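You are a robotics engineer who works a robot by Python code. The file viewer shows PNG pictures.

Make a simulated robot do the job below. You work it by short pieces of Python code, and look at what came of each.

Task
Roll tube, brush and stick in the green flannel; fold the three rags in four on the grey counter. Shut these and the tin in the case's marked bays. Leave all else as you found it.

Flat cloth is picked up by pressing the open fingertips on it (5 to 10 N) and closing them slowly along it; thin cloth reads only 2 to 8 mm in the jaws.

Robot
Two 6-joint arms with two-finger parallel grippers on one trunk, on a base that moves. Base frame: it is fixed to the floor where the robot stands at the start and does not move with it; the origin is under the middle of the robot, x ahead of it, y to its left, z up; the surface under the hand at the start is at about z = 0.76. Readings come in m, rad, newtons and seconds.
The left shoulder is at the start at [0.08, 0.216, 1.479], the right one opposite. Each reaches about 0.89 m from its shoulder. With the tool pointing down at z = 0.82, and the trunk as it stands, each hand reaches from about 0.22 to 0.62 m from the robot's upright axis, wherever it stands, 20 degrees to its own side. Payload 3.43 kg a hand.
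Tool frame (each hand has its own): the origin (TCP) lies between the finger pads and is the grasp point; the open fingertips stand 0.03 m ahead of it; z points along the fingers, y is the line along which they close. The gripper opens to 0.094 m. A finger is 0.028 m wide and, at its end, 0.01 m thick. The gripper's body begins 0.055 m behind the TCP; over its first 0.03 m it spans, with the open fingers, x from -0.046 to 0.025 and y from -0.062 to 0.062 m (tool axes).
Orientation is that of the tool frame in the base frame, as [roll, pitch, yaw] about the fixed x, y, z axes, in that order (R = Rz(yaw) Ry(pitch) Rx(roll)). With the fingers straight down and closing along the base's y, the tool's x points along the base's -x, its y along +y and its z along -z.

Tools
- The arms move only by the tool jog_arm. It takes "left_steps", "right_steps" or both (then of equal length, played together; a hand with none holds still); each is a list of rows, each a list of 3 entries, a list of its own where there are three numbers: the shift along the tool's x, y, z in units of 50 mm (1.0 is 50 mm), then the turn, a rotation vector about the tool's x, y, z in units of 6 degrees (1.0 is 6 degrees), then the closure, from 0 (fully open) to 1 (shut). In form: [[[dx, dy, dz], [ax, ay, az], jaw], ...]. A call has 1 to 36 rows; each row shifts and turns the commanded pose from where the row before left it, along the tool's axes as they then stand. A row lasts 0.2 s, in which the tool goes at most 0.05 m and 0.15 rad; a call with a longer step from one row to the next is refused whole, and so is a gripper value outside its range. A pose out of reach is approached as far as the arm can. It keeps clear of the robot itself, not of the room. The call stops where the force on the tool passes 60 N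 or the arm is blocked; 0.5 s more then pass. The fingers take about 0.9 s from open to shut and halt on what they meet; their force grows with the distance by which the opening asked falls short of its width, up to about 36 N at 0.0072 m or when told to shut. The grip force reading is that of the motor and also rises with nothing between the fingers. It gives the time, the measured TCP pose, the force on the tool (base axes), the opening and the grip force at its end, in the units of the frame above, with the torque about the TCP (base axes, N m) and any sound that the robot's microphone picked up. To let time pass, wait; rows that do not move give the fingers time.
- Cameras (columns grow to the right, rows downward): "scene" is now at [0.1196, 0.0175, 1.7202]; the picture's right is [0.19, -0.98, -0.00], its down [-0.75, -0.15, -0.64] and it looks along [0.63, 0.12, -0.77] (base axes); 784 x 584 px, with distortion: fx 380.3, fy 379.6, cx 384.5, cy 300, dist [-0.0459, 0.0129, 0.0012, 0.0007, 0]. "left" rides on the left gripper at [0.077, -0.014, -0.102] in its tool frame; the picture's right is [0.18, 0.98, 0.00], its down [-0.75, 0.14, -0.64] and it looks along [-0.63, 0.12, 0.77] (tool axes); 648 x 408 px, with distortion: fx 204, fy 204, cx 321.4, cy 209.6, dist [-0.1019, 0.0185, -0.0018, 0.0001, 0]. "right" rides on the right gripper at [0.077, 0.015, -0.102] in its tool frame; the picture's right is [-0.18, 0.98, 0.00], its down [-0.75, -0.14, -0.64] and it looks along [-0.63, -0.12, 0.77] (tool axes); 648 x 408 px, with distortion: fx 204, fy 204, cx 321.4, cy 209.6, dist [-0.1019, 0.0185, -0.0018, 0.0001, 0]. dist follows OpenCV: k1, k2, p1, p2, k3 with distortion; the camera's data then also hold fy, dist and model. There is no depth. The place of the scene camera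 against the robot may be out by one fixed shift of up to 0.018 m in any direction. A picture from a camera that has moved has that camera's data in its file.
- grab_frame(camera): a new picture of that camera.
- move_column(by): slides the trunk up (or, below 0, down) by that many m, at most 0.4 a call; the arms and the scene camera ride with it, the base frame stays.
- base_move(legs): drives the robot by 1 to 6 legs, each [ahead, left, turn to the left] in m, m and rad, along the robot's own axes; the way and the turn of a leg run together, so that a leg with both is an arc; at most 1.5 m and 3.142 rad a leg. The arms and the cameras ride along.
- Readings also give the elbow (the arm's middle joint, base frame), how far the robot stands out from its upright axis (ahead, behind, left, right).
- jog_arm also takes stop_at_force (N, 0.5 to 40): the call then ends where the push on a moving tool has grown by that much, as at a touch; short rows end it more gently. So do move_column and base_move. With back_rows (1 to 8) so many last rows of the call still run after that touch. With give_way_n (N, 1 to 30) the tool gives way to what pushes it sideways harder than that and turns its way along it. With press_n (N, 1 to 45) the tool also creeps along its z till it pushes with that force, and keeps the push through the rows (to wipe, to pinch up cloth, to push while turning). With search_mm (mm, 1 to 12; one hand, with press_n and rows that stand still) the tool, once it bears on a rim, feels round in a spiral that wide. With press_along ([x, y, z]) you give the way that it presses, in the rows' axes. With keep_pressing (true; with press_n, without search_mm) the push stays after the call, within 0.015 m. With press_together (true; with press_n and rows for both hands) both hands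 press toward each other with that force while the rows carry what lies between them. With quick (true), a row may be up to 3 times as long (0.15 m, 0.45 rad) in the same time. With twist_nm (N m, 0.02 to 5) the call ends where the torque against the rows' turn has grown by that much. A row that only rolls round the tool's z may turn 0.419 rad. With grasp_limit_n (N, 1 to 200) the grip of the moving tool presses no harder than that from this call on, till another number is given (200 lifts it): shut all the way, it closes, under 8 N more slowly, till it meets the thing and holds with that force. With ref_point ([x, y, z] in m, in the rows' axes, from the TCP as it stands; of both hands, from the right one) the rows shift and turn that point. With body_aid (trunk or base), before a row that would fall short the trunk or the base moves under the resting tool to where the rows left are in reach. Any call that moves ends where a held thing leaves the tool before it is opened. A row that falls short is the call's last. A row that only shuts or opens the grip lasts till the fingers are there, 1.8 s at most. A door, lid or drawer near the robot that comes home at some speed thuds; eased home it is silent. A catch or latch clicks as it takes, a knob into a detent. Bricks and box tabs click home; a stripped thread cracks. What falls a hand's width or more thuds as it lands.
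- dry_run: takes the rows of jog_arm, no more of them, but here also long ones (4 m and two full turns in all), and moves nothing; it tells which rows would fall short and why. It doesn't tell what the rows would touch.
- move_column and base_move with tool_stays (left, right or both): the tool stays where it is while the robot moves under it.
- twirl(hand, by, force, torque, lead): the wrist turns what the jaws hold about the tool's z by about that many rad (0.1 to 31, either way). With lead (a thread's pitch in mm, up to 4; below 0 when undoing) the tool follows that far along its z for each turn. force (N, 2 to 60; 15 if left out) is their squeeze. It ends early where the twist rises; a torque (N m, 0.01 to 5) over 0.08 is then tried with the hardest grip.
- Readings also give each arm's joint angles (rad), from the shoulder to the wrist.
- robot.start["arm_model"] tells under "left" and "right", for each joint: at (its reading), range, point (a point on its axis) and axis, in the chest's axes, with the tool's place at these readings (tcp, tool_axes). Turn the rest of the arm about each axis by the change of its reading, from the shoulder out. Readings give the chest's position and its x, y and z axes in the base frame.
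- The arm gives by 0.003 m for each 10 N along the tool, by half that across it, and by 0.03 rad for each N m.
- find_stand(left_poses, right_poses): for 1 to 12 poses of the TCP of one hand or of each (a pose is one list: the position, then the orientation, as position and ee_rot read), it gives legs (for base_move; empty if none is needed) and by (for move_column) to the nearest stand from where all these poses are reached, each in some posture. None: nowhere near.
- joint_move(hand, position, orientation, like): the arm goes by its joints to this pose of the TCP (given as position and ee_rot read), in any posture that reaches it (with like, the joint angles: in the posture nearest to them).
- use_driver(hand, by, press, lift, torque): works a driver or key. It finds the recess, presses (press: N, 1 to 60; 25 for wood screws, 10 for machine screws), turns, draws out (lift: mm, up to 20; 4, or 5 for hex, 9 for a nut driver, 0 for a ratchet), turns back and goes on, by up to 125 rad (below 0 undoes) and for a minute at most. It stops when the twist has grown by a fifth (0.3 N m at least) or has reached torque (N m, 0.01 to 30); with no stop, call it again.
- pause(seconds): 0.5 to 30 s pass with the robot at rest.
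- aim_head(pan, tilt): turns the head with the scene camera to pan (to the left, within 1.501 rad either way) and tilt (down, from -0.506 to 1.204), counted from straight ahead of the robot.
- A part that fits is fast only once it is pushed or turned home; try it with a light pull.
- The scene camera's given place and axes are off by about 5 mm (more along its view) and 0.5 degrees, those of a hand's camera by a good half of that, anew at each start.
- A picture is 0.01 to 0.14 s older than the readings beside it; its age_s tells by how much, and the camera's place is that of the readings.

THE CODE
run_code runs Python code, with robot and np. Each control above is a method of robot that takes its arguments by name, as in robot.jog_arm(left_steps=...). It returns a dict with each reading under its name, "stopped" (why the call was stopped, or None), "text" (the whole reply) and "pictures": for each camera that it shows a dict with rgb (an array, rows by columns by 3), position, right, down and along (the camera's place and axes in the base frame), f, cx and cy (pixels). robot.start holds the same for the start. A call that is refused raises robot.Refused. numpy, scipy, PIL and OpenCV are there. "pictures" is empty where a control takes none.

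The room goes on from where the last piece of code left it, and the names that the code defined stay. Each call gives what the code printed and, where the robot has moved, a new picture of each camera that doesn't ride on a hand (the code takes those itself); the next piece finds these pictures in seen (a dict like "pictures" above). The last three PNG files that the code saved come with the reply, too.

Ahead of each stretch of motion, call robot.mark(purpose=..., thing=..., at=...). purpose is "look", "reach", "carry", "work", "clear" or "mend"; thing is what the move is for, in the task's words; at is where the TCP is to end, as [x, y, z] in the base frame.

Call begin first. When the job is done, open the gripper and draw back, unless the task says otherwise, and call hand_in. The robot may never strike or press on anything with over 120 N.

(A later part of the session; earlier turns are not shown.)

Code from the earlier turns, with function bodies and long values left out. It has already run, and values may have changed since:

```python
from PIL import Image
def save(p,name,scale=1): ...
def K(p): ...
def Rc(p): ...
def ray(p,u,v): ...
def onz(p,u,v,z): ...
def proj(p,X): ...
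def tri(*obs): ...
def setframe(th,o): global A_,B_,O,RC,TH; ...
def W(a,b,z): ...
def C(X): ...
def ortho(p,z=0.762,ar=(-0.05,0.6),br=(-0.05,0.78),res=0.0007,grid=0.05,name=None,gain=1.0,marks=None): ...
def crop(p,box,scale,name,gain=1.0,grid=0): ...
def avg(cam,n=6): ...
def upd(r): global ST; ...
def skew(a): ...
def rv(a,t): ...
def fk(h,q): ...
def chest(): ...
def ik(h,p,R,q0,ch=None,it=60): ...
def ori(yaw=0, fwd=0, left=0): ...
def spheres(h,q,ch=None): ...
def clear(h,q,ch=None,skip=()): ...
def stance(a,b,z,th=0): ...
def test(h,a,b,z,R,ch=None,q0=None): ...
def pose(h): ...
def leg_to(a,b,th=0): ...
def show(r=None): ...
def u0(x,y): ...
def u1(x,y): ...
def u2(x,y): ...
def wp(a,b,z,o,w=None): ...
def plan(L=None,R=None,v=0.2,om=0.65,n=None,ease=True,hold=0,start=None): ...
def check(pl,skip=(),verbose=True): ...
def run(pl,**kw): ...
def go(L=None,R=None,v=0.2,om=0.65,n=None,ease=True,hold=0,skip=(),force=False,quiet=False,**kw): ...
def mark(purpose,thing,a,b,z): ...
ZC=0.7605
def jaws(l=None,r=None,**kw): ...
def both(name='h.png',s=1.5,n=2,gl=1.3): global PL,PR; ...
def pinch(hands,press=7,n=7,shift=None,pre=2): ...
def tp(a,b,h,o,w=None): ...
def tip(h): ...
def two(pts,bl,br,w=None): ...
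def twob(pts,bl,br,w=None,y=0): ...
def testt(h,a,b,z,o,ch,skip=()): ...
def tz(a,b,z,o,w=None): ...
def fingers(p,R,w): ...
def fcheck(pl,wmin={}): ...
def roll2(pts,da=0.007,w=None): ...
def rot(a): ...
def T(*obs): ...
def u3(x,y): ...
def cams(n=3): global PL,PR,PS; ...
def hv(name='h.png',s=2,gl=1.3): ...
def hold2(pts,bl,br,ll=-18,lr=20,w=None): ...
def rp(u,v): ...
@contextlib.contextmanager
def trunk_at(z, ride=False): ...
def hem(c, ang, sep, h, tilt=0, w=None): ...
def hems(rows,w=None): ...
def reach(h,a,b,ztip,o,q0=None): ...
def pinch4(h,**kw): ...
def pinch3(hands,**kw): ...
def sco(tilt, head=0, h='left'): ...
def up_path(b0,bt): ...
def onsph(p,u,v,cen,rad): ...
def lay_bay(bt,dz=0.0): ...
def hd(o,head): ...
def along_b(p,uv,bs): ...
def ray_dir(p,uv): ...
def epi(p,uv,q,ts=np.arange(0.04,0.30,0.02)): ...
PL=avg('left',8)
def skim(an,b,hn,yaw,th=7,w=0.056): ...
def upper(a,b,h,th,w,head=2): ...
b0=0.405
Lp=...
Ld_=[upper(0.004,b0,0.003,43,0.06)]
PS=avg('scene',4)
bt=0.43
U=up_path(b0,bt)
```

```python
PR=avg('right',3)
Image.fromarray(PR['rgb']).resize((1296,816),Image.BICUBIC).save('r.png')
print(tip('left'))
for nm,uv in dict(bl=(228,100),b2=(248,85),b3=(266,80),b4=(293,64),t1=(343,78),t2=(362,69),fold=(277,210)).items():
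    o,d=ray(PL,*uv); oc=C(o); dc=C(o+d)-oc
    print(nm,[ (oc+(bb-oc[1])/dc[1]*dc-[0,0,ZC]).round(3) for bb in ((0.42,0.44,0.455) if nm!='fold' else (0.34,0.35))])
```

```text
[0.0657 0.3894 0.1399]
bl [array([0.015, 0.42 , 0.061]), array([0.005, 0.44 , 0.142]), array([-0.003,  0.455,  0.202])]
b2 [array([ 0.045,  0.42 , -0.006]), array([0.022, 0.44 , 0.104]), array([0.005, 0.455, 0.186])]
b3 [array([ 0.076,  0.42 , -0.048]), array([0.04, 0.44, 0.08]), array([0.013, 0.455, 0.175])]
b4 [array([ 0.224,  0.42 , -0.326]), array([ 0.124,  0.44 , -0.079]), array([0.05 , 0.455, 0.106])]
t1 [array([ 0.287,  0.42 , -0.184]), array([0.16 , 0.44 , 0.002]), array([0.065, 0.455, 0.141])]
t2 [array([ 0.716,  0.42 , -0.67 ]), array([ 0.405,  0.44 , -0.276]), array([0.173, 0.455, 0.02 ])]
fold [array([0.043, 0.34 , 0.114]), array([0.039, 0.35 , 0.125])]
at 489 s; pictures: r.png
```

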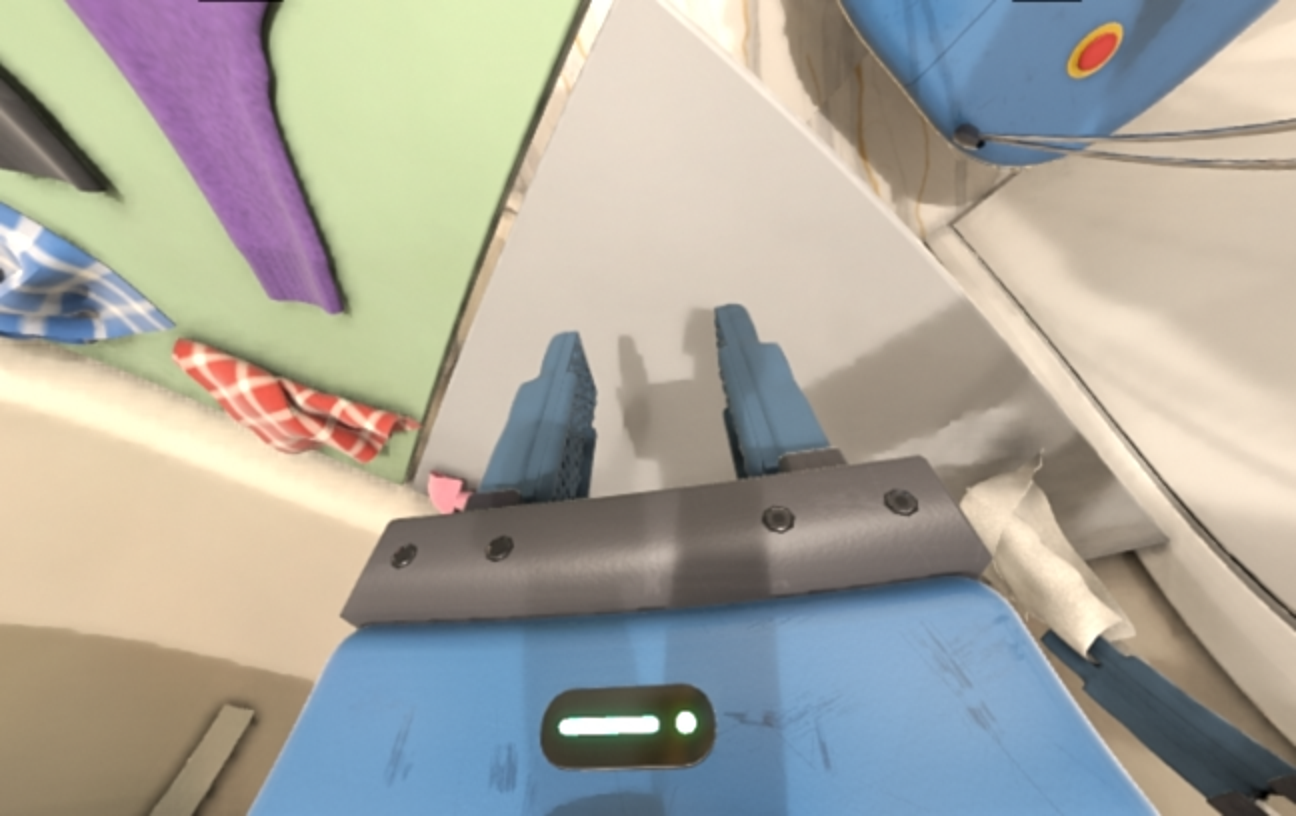

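```python
U2=[tz(0.108,0.375,1.08,sco(34,-3)),tz(0.130,0.345,1.24,sco(48,-10)),tz(0.18,0.365,1.322,sco(54,-9)),tz(0.265,0.41,1.326,sco(50,-3)),tz(0.315,0.428,1.285,sco(40,0))]
go(L=U2,v=0.17,om=0.5,hold=2)
cams(3)
crop(PL,(170,20,470,270),4,'z.png',gain=1.3,grid=20)
crop(PS,(220,150,440,330),5,'s.png',gain=1.2,grid=10)
```

```text
left rows 21 ikerr 0.0000@15 clear (0.083, 'upper-lwall', 0) dq 0.12 qend [-0.25  0.56  2.02 -0.17 -1.89 -1.43]
arm-arm (0.192, 'body', 'body', 0)
t=493.5 stopped=None
 left C=[0.296  0.4278 1.3071] w=0.0021 gf=36.3 F=[-1.1  0.5  2.9]
 right C=[0.0744 0.0798 0.8901] w=0.0464 gf=0.1 F=[-1.7  0.4 -3.9]
 chest [-0.327  0.316  1.503]
 left joints allow a turn about the tool's z of: [1.571, -4.363]
at 494 s; pictures: scene, z.png, s.png
```

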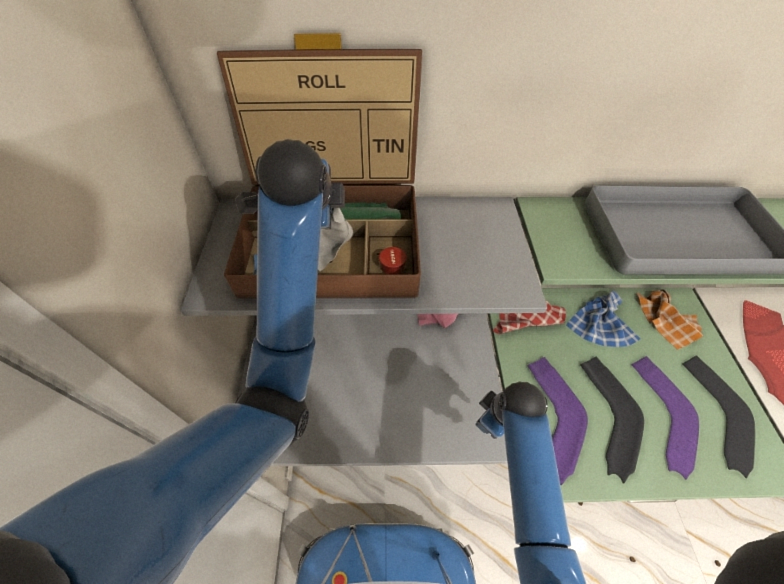

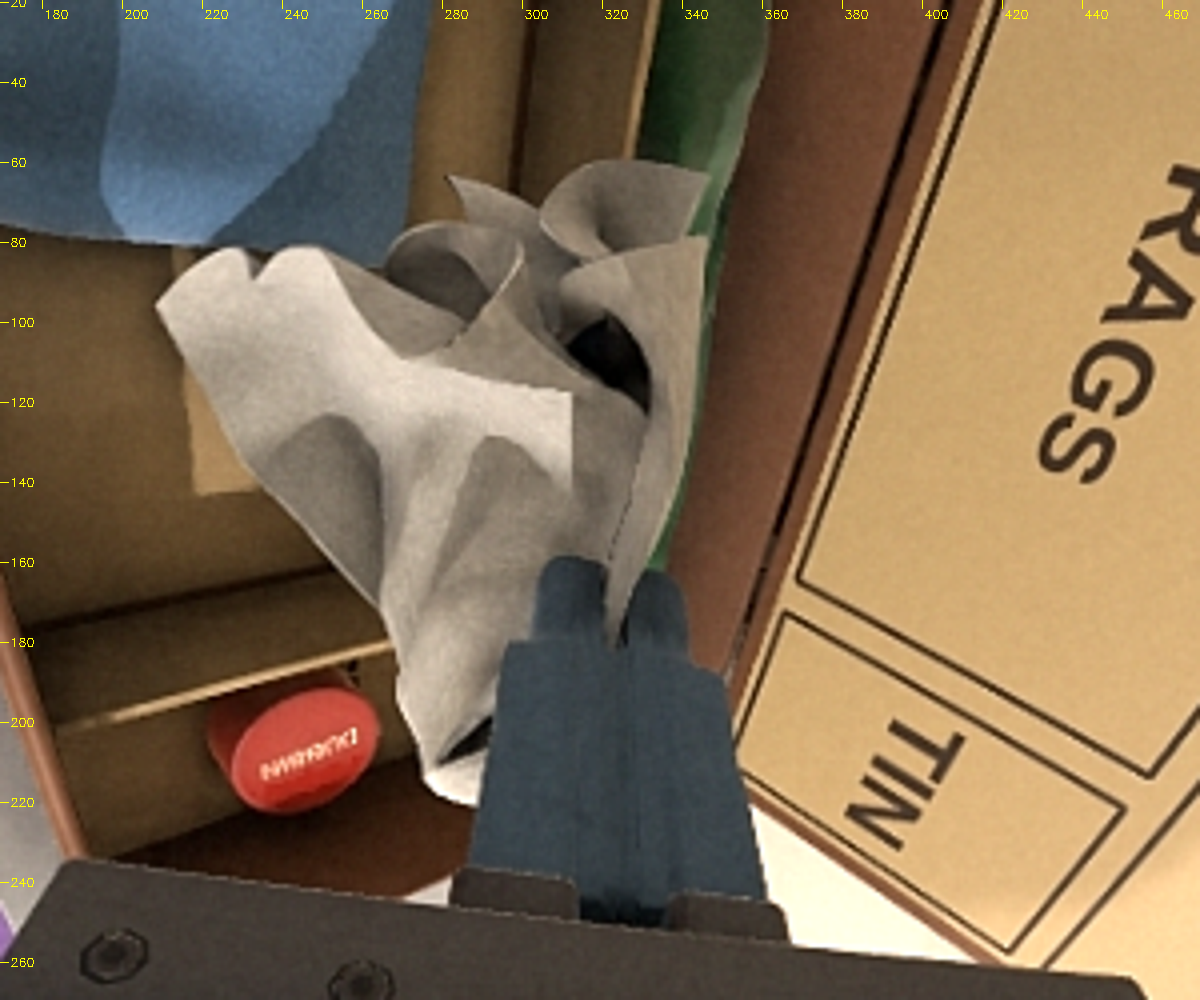

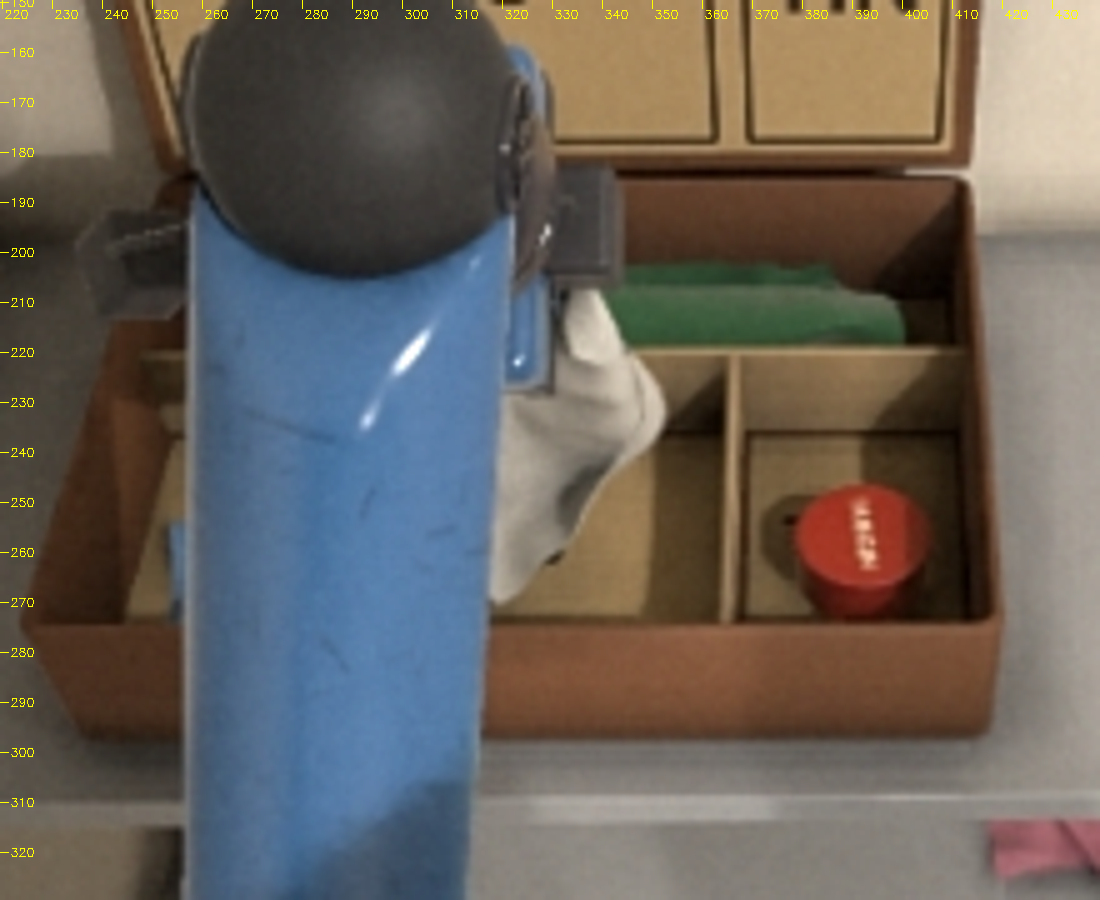

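```python
def Tz(*o):
    X,e=tri(*o); return C(X).round(3),e
print(tip('left')+[0,0,ZC])
print('bl',Tz((PL,208,95),(PS,319,270)))
print('fold top',Tz((PL,278,218),(PS,336,209)))
for nm,uv in dict(b4=(275,77),b5=(281,63),t2=(346,63),t1=(346,79)).items():
    o,d=ray(PL,*uv); oc=C(o); dc=C(o+d)-oc
    print(nm,[ (oc+(zz-oc[2])/dc[2]*dc).round(3) for zz in (1.19,1.21,1.23,1.28)])
o,d=ray(PS,352,232); oc=C(o); dc=C(o+d)-oc
print([ (oc+(zz-oc[2])/dc[2]*dc).round(3) for zz in (1.19,1.21,1.23)])
```

```text
[0.3153 0.4279 1.2841]
bl (array([0.279, 0.45 , 1.152]), [0.0019, 0.0019])
fold top (array([0.285, 0.403, 1.294]), [0.0098, 0.0098])
b4 [array([0.327, 0.476, 1.19 ]), array([0.316, 0.48 , 1.21 ]), array([0.304, 0.483, 1.23 ]), array([0.275, 0.49 , 1.28 ])]
b5 [array([0.332, 0.488, 1.19 ]), array([0.32, 0.49, 1.21]), array([0.308, 0.492, 1.23 ]), array([0.278, 0.496, 1.28 ])]
t2 [array([0.414, 0.497, 1.19 ]), array([0.393, 0.498, 1.21 ]), array([0.372, 0.499, 1.23 ]), array([0.32 , 0.501, 1.28 ])]
t1 [array([0.419, 0.482, 1.19 ]), array([0.398, 0.484, 1.21 ]), array([0.377, 0.487, 1.23 ]), array([0.323, 0.493, 1.28 ])]
[array([0.35 , 0.383, 1.19 ]), array([0.329, 0.381, 1.21 ]), array([0.309, 0.379, 1.23 ])]
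at 494 s; pictures: none, as the robot has not moved
```

```python
mark('mend','white rag',0.05,0.44,ZC+0.19)
D=[tz(0.285,0.415,1.335,sco(53,-3)),tz(0.20,0.37,1.348,sco(58,-9)),tz(0.135,0.35,1.27,sco(51,-10)),tz(0.108,0.385,1.08,sco(34,-3)),tp(0.075,0.44,0.165,sco(30,0))]
go(L=D,v=0.19,om=0.5,hold=2)
cams(3)
crop(PL,(170,20,470,270),4,'z.png',gain=1.3,grid=20)
crop(PS,(270,380,410,490),8,'s.png',gain=1.2,grid=10)
Image.fromarray(PR['rgb']).resize((1296,816),Image.BICUBIC).save('r.png')
```

```text
left rows 20 ikerr 0.0030@7 clear (0.084, 'upper-lwall', 17) dq 0.11 qend [-0.42 -0.36  1.98 -0.23 -1.14 -1.1 ]
arm-arm (0.218, 'body', 'fore', 12)
left rows 20 ikerr 0.0030@7 clear (0.084, 'upper-lwall', 17) dq 0.11 qend [-0.42 -0.36  1.98 -0.23 -1.14 -1.1 ]
arm-arm (0.218, 'body', 'fore', 12)
Traceback (most recent call last):
  File "code217", line 3, in <module>
    go(L=D,v=0.19,om=0.5,hold=2)
    ~~^^^^^^^^^^^^^^^^^^^^^^^^^^
  File "code10", line 71, in go
    check(pl,skip); raise Exception('plan not clear')
                    ^^^^^^^^^^^^^^^^^^^^^^^^^^^^^^^^^
Exception: plan not clear
at 494 s; pictures: none, as the robot has not moved
```

```python
D=[tz(0.285,0.415,1.335,sco(54,-3)),tz(0.20,0.37,1.345,sco(60,-9)),tz(0.135,0.35,1.265,sco(53,-10)),tz(0.108,0.385,1.08,sco(34,-3)),tp(0.075,0.44,0.165,sco(30,0))]
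go(L=D,v=0.19,om=0.5,hold=2)
cams(3)
crop(PL,(170,20,470,270),4,'z.png',gain=1.3,grid=20)
crop(PS,(270,380,410,490),8,'s.png',gain=1.2,grid=10)
Image.fromarray(PR['rgb']).resize((1296,816),Image.BICUBIC).save('r.png')
```

```text
left rows 20 ikerr 0.0046@7 clear (0.084, 'upper-lwall', 17) dq 0.11 qend [-0.42 -0.36  1.98 -0.23 -1.14 -1.1 ]
arm-arm (0.218, 'body', 'fore', 12)
left rows 20 ikerr 0.0046@7 clear (0.084, 'upper-lwall', 17) dq 0.11 qend [-0.42 -0.36  1.98 -0.23 -1.14 -1.1 ]
arm-arm (0.218, 'body', 'fore', 12)
Traceback (most recent call last):
  File "code218", line 2, in <module>
    go(L=D,v=0.19,om=0.5,hold=2)
    ~~^^^^^^^^^^^^^^^^^^^^^^^^^^
  File "code10", line 71, in go
    check(pl,skip); raise Exception('plan not clear')
                    ^^^^^^^^^^^^^^^^^^^^^^^^^^^^^^^^^
Exception: plan not clear
at 494 s; pictures: none, as the robot has not moved
```

```python
import itertools
best=None
for (a2,b2,z2,t2,h2) in [(0.21,0.355,1.34,56,-12),(0.21,0.34,1.342,56,-14),(0.215,0.36,1.335,55,-10),(0.20,0.33,1.345,57,-16)]:
    D=[tz(0.285,0.41,1.335,sco(53,-4)),tz(a2,b2,z2,sco(t2,h2)),tz(0.14,0.335,1.262,sco(50,-13)),tz(0.108,0.385,1.08,sco(34,-3)),tp(0.075,0.44,0.165,sco(30,0))]
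    pl=plan(D,None,0.19,0.5,None,True,2); ok=check(pl,())
    print(ok)
    if ok and best is None: best=D
if best is not None:
    go(L=best,v=0.19,om=0.5,hold=2)
    cams(3)
    crop(PL,(170,20,470,270),4,'z.png',gain=1.3,grid=20)
    crop(PS,(270,380,410,490),8,'s.png',gain=1.2,grid=10)
    Image.fromarray(PR['rgb']).resize((1296,816),Image.BICUBIC).save('r.png')
```

```text
left rows 20 ikerr 0.0000@7 clear (0.084, 'upper-lwall', 17) dq 0.11 qend [-0.42 -0.36  1.98 -0.23 -1.14 -1.1 ]
arm-arm (0.216, 'body', 'fore', 12)
True
left rows 20 ikerr 0.0000@7 clear (0.084, 'upper-lwall', 17) dq 0.12 qend [-0.42 -0.36  1.98 -0.23 -1.14 -1.1 ]
arm-arm (0.216, 'body', 'fore', 12)
True
left rows 20 ikerr 0.0000@7 clear (0.084, 'upper-lwall', 17) dq 0.11 qend [-0.42 -0.36  1.98 -0.23 -1.14 -1.1 ]
arm-arm (0.216, 'body', 'fore', 12)
True
left rows 21 ikerr 0.0000@8 clear (0.084, 'upper-lwall', 18) dq 0.12 qend [-0.42 -0.36  1.98 -0.23 -1.14 -1.1 ]
arm-arm (0.217, 'body', 'fore', 13)
True
left rows 20 ikerr 0.0000@7 clear (0.084, 'upper-lwall', 17) dq 0.11 qend [-0.42 -0.36  1.98 -0.23 -1.14 -1.1 ]
arm-arm (0.216, 'body', 'fore', 12)
t=498.0 stopped=None
 left C=[0.0592 0.4412 0.9518] w=0.0021 gf=36.2 F=[ 0.4 -0.1  2.2]
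 right C=[0.0743 0.0798 0.8902] w=0.0464 gf=0.1 F=[-1.4  0.5 -3.6]
 chest [-0.328  0.316  1.503]
 left joints allow a turn about the tool's z of: [1.745, -4.014]
at 498 s; pictures: scene, z.png, s.png, r.png
```

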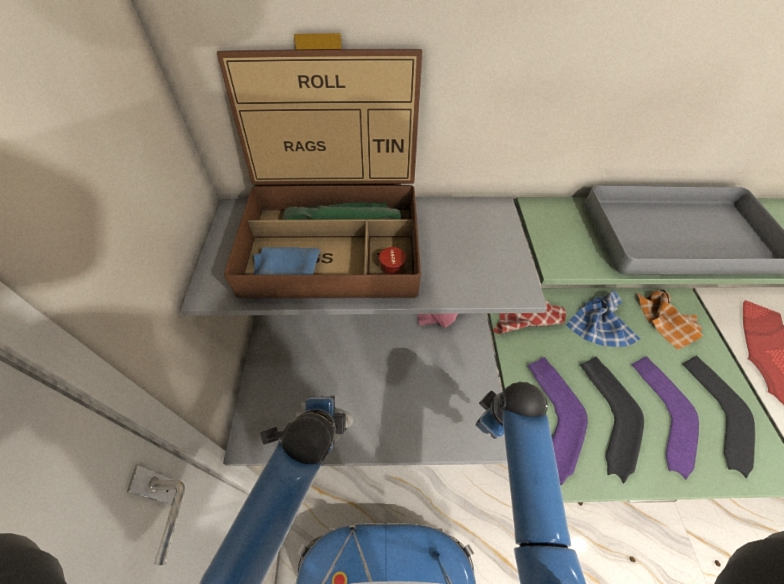

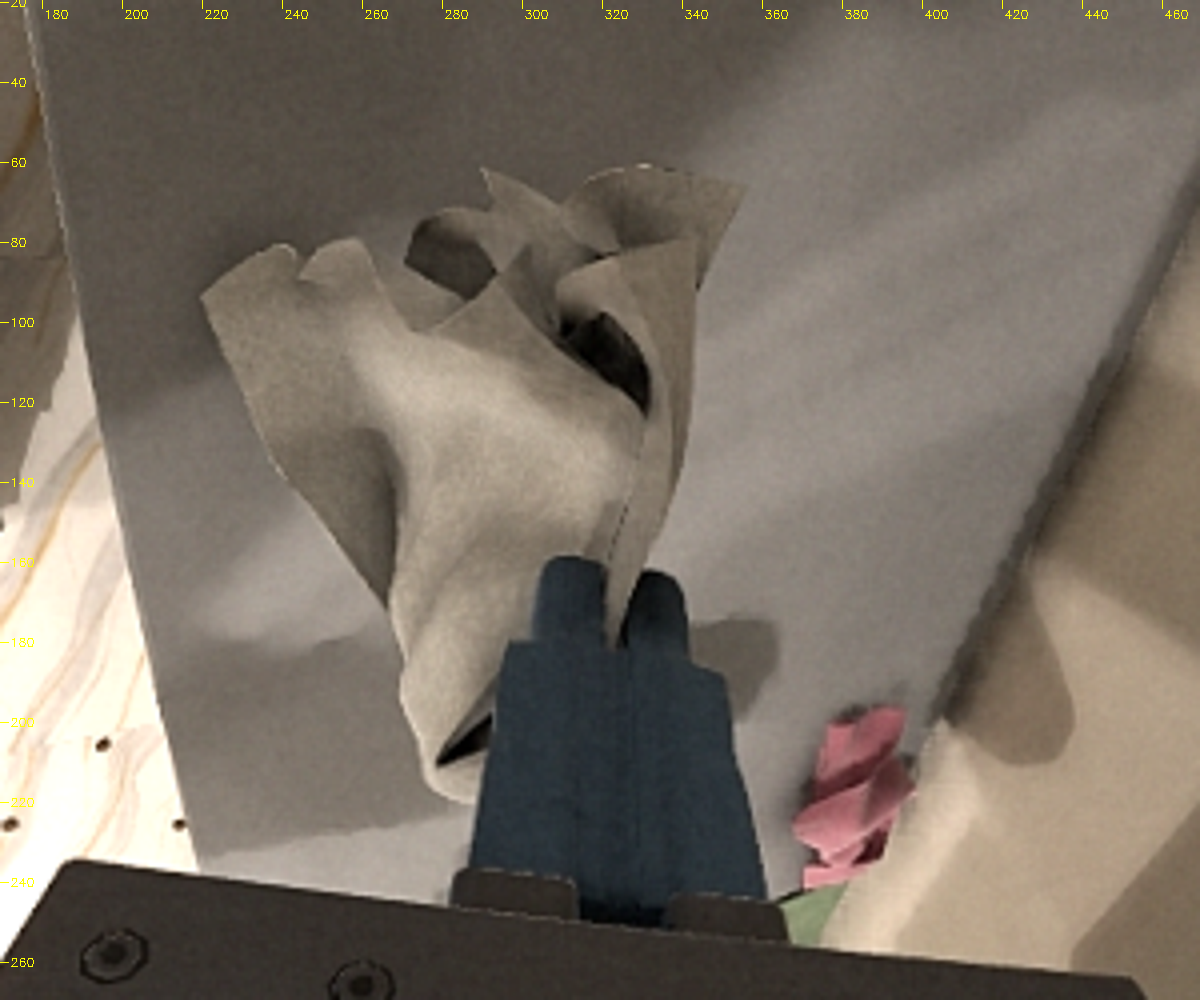

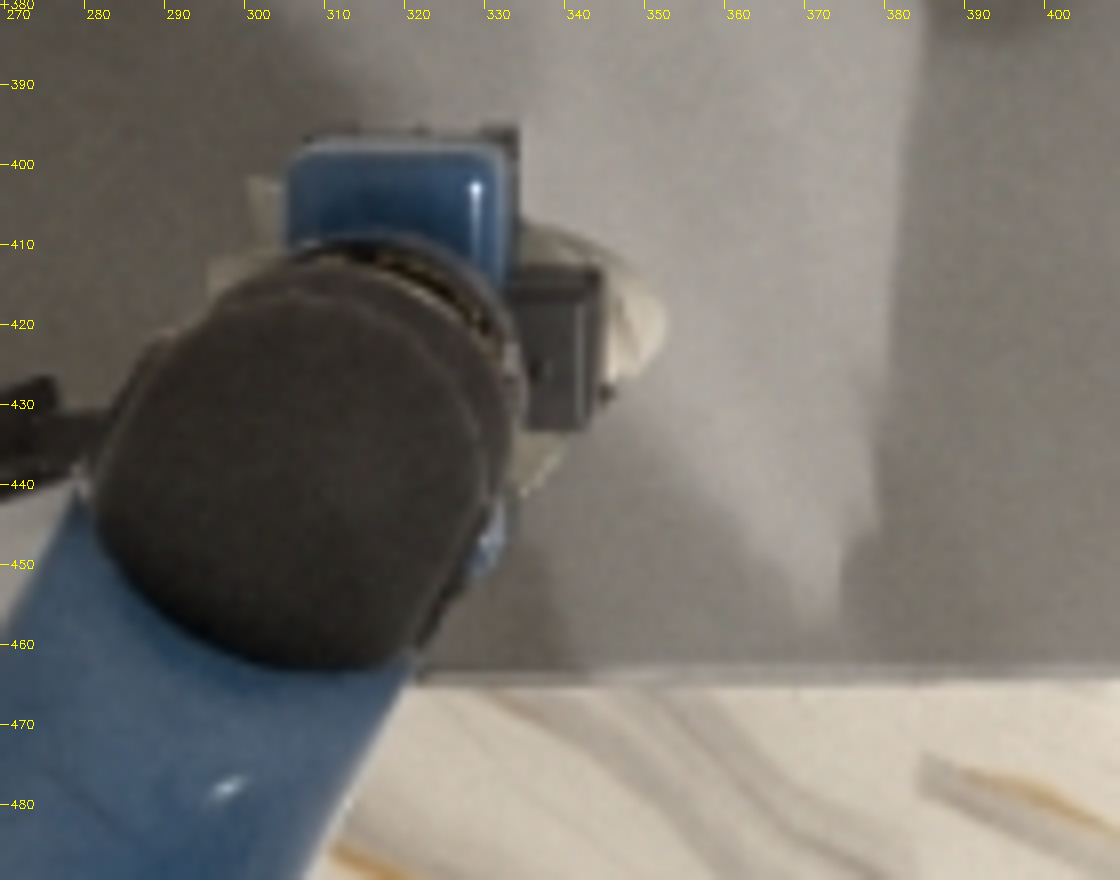

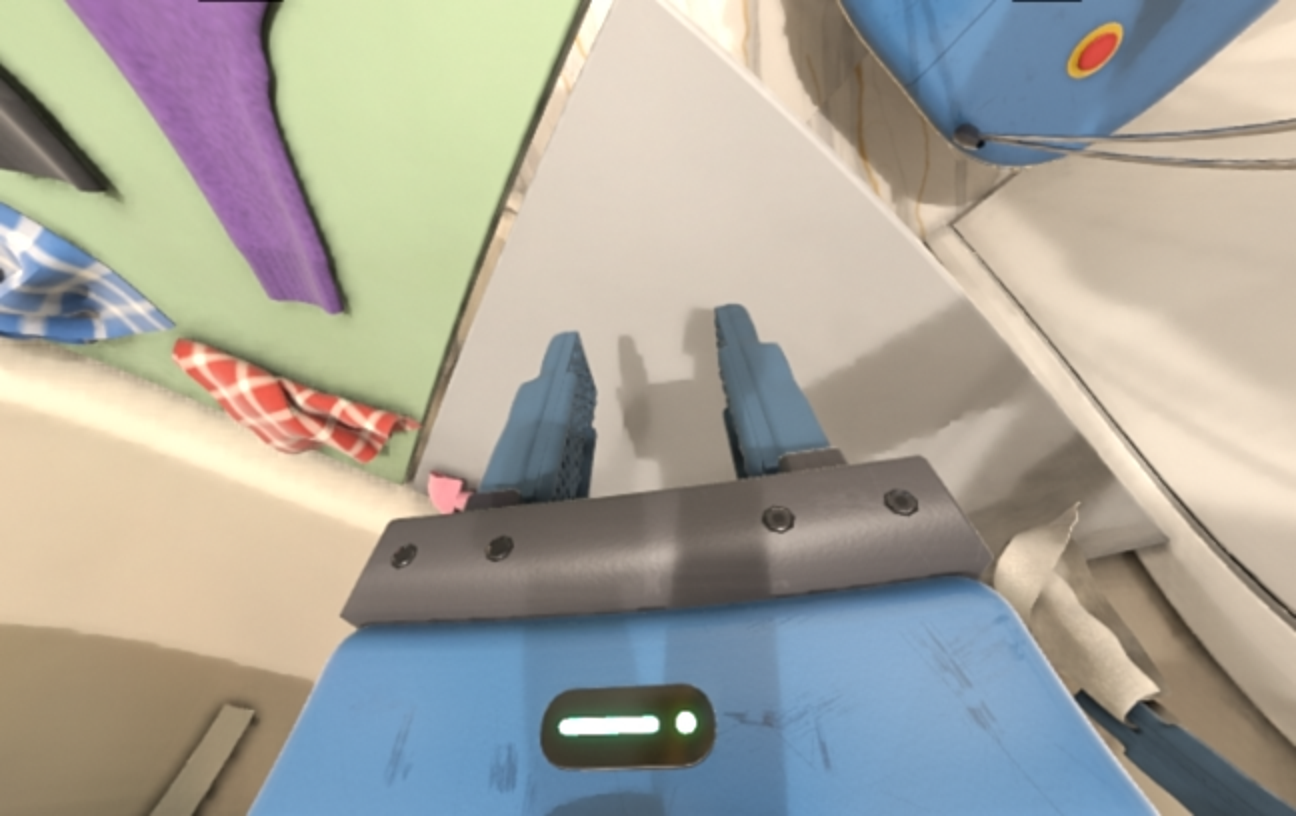

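```python
PR=avg('right',4)
crop(PR,(480,230,620,380),6,'r.png',gain=1.0,grid=10)
print(tip('left'))
print('bl',T((PL,220,93),(PR,539,251)))
print('fold top',T((PL,279,215),(PR,579,345)))
for uv in [(290,62),(272,84),(355,66),(343,79)]:
    o,d=ray(PL,*uv); oc=C(o); dc=C(o+d)-oc
    print(uv,[ ((oc+(ZC+zz-oc[2])/dc[2]*dc-[0,0,ZC]).round(3), proj(PR,o+(ZC+zz-oc[2])/dc[2]*d)[0].round(0)) for zz in (0.04,0.07,0.10)])
```

```text
[0.0743 0.4411 0.1654]
bl (array([0.026, 0.466, 0.035]), [0.0006, 0.0006])
fold top (array([0.038, 0.418, 0.171]), [0.0017, 0.0017])
(290, 62) [(array([0.097, 0.501, 0.04 ]), array([502., 273.])), (array([0.084, 0.503, 0.07 ]), array([517., 287.])), (array([0.071, 0.505, 0.1  ]), array([534., 303.]))]
(272, 84) [(array([0.079, 0.478, 0.04 ]), array([508., 267.])), (array([0.068, 0.484, 0.07 ]), array([523., 282.])), (array([0.057, 0.489, 0.1  ]), array([541., 299.]))]
(355, 66) [(array([0.182, 0.508, 0.04 ]), array([461., 286.])), (array([0.158, 0.509, 0.07 ]), array([477., 297.])), (array([0.134, 0.511, 0.1  ]), array([495., 311.]))]
(343, 79) [(array([0.168, 0.491, 0.04 ]), array([464., 282.])), (array([0.146, 0.495, 0.07 ]), array([480., 294.])), (array([0.124, 0.499, 0.1  ]), array([498., 308.]))]
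at 498 s; pictures: r.png
```

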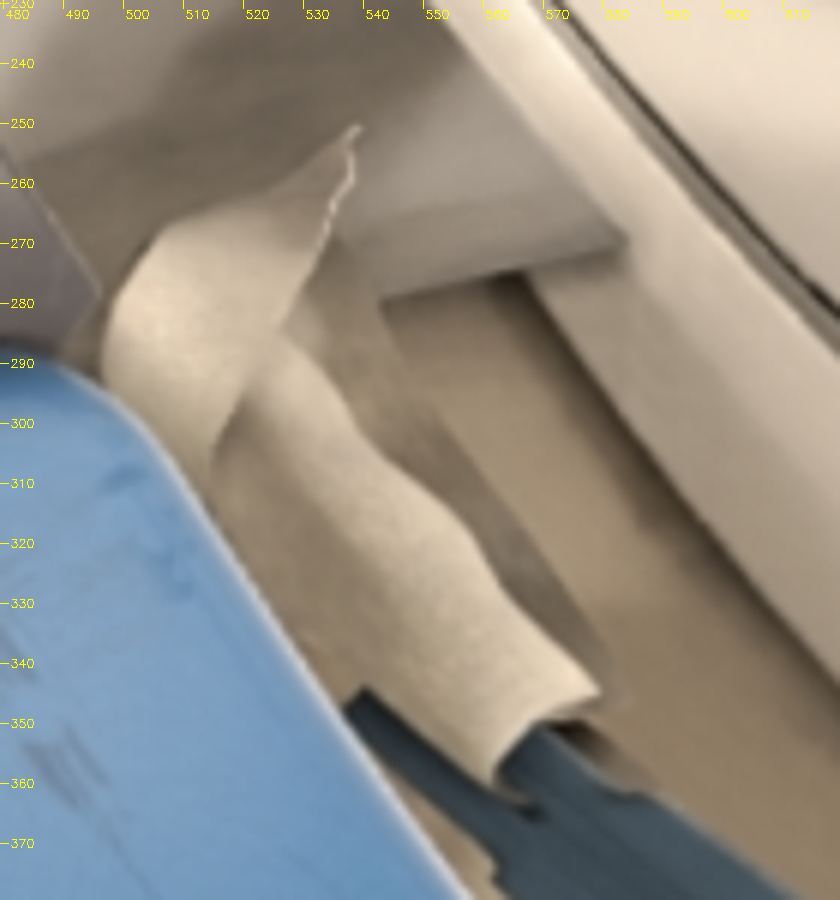

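```python
go(L=[tp(0.085,0.44,0.132,sco(30,0)),tp(0.078,0.39,0.092,sco(32,0)),tp(0.055,0.335,0.058,sco(35,0))],v=0.1,hold=1)
cams(3)
crop(PL,(170,0,470,270),4,'z.png',gain=1.3,grid=20)
ortho(PS,z=0.765,ar=(-0.06,0.2),br=(0.24,0.56),res=0.0004,grid=0.02,gain=1.2,name='o.png')
crop(PR,(440,170,620,340),5,'r.png',gain=1.0,grid=10)
```

```text
left rows 11 ikerr 0.0000@7 clear (0.084, 'upper-lwall', 0) dq 0.11 qend [-0.87 -0.19  1.46 -0.58 -0.93 -0.44]
arm-arm (0.138, 'body', 'body', 10)
t=500.4 stopped=None
 left C=[0.0383 0.3346 0.843 ] w=0.0021 gf=36.1 F=[1.2 2.3 3.2]
 right C=[0.0743 0.0798 0.8902] w=0.0464 gf=0.0 F=[-1.3 -0.2 -3.6]
 chest [-0.328  0.316  1.503]
 left joints allow a turn about the tool's z of: [2.443, -3.316]
at 500 s; pictures: scene, z.png, o.png, r.png
```

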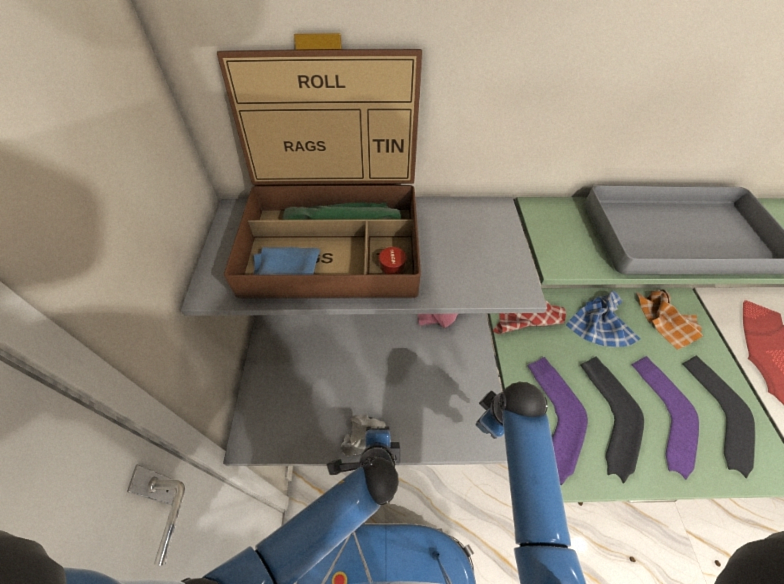

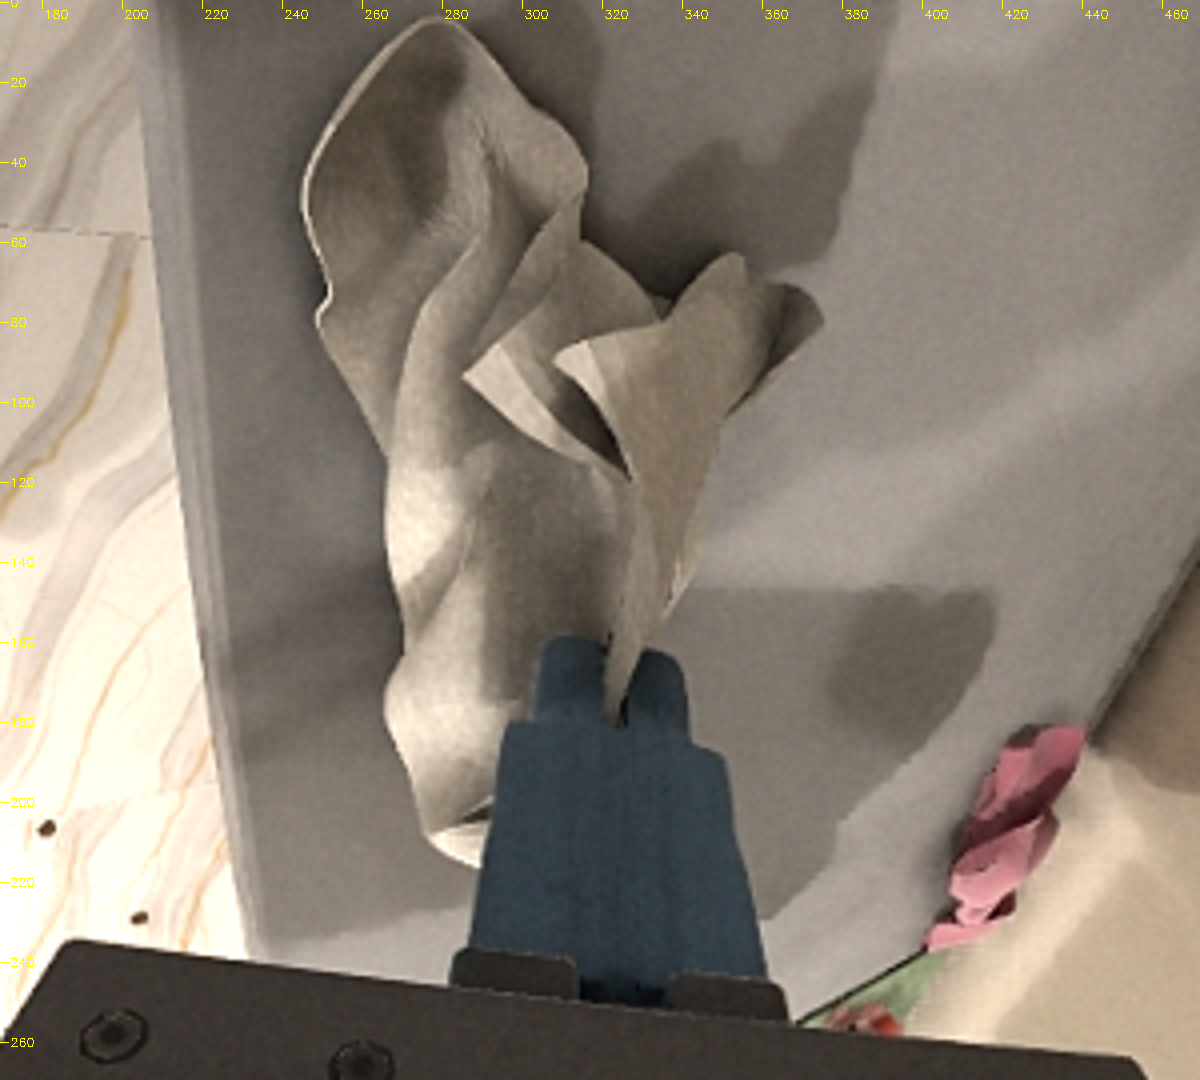

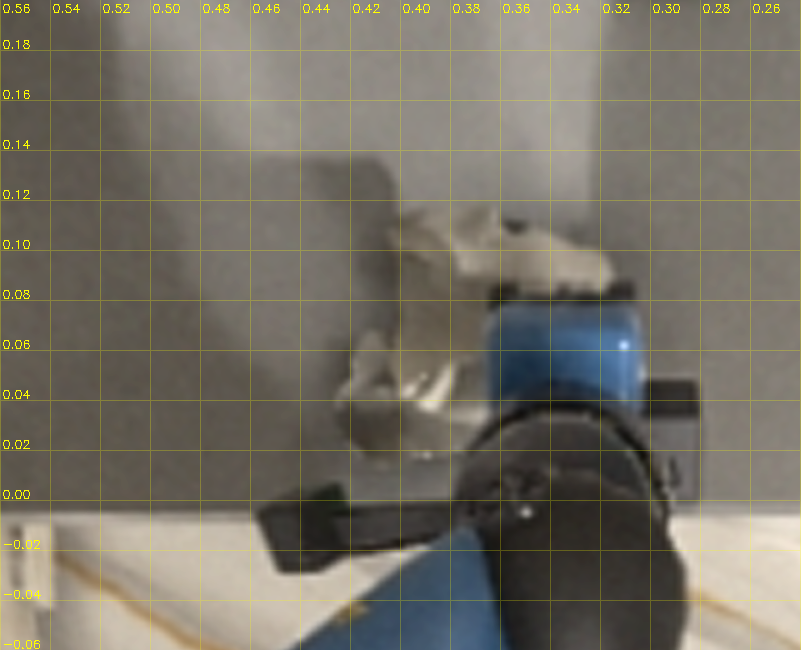

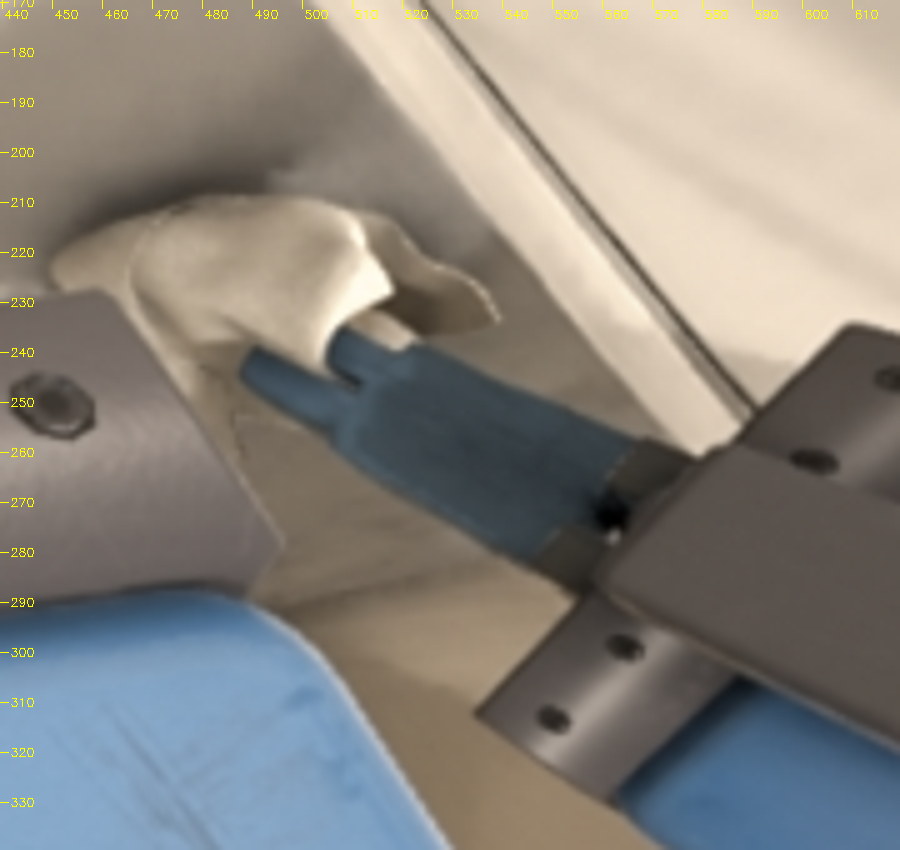

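```python
mark('mend','white rag',0.06,0.37,ZC+0.27)
L=[tp(0.065,0.345,0.14,(-70,22,0)),tp(0.065,0.36,0.22,(0,10,0)),tp(0.06,0.37,0.24,(88,5,0))]
R=[tp(0.075,0.10,0.12,(60,10,15),0.05),tp(0.068,0.15,0.17,(80,4,45),0.06),tp(0.06,0.215,0.225,(90,0,70),0.065)]
pl=plan(L,R,0.15,0.72,None,True,1); ok=check(pl,())
if ok:
    go(L=L,R=R,v=0.15,om=0.72,hold=1)
    cams(3); hv('h.png')
    crop(PS,(300,350,480,490),6,'s.png',gain=1.2,grid=10)
```

```text
left rows 25 ikerr 0.0001@23 clear (0.074, 'body-shelf', 20) dq 0.14 qend [-0.52 -0.03  2.02 -0.05 -1.91  2.03]
right rows 25 ikerr 0.0000@24 clear (0.085, 'body-shelf', 22) dq 0.13 qend [ 0.34 -0.06  1.52  1.17 -1.84 -1.8 ]
arm-arm (0.137, 'body', 'body', 0)
left rows 25 ikerr 0.0001@23 clear (0.074, 'body-shelf', 20) dq 0.14 qend [-0.52 -0.03  2.02 -0.05 -1.91  2.03]
right rows 25 ikerr 0.0000@24 clear (0.085, 'body-shelf', 22) dq 0.13 qend [ 0.34 -0.06  1.52  1.17 -1.84 -1.8 ]
arm-arm (0.137, 'body', 'body', 0)
t=505.7 stopped=None
 left C=[0.0566 0.3701 1.0309] w=0.0022 gf=36.3 F=[-0.1  2.9 -0.4]
 right C=[0.0612 0.1868 0.9961] w=0.0654 gf=0.1 F=[-4.  0. -1.]
 chest [-0.328  0.316  1.503]
 left joints allow a turn about the tool's z of: [4.887, -0.873]
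 right joints allow a turn about the tool's z of: [4.712, -1.047]
at 506 s; pictures: scene, h.png, s.png
```

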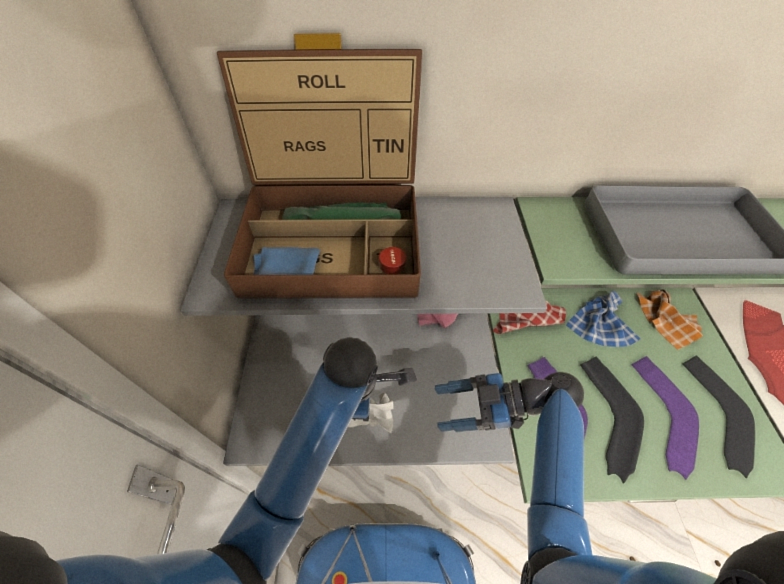

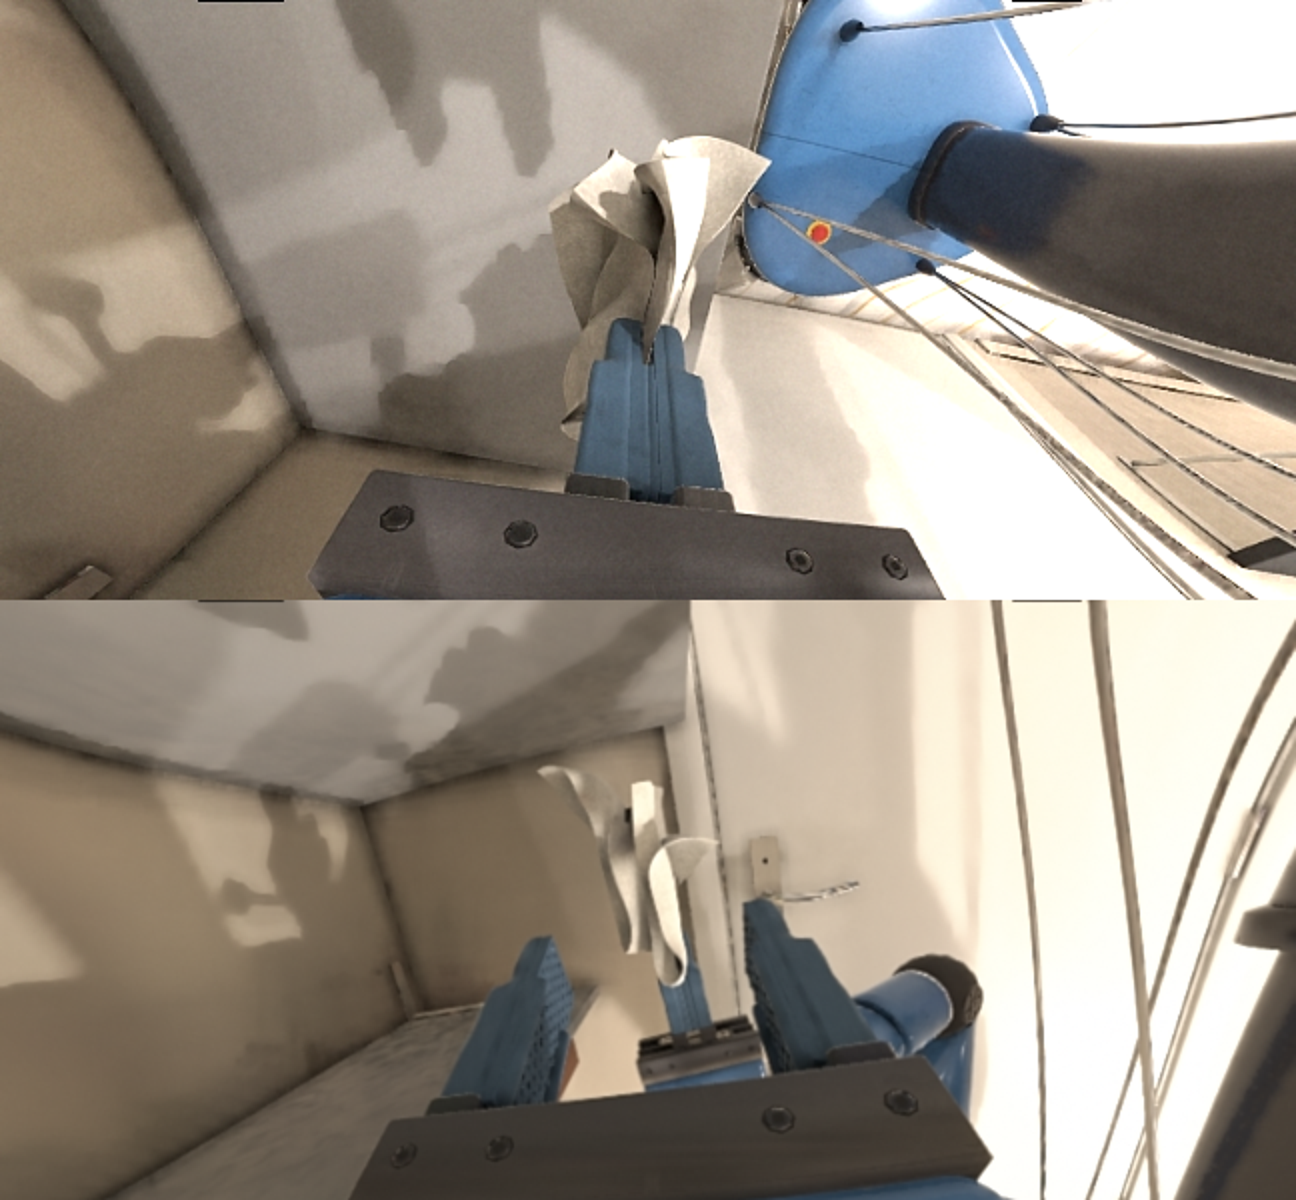

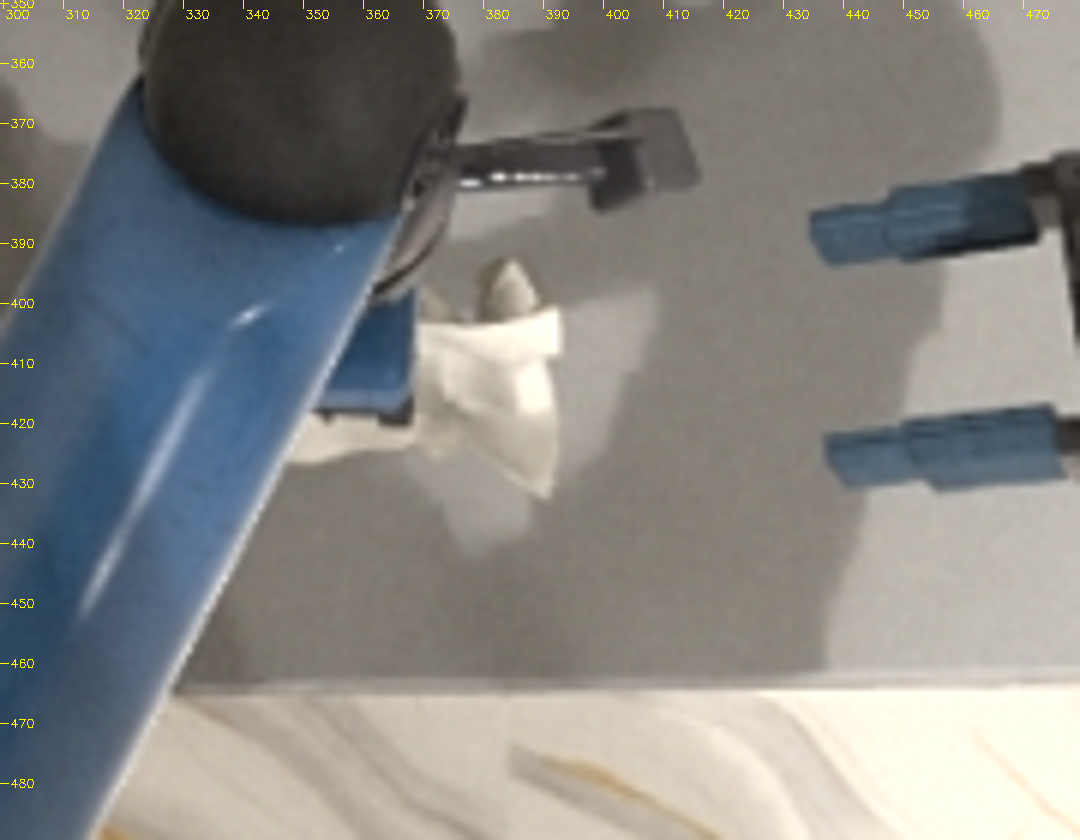

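```python
PR=avg('right',5);PL=avg('left',5)
crop(PR,(255,65,385,225),7,'r.png',gain=1.0,grid=10)
crop(PL,(260,55,400,230),6,'l.png',gain=1.05,grid=10)
print(tip('left'),tip('right'))
```

```text
[0.0593 0.3702 0.2405] [0.0613 0.2149 0.2252]
at 506 s; pictures: r.png, l.png
```

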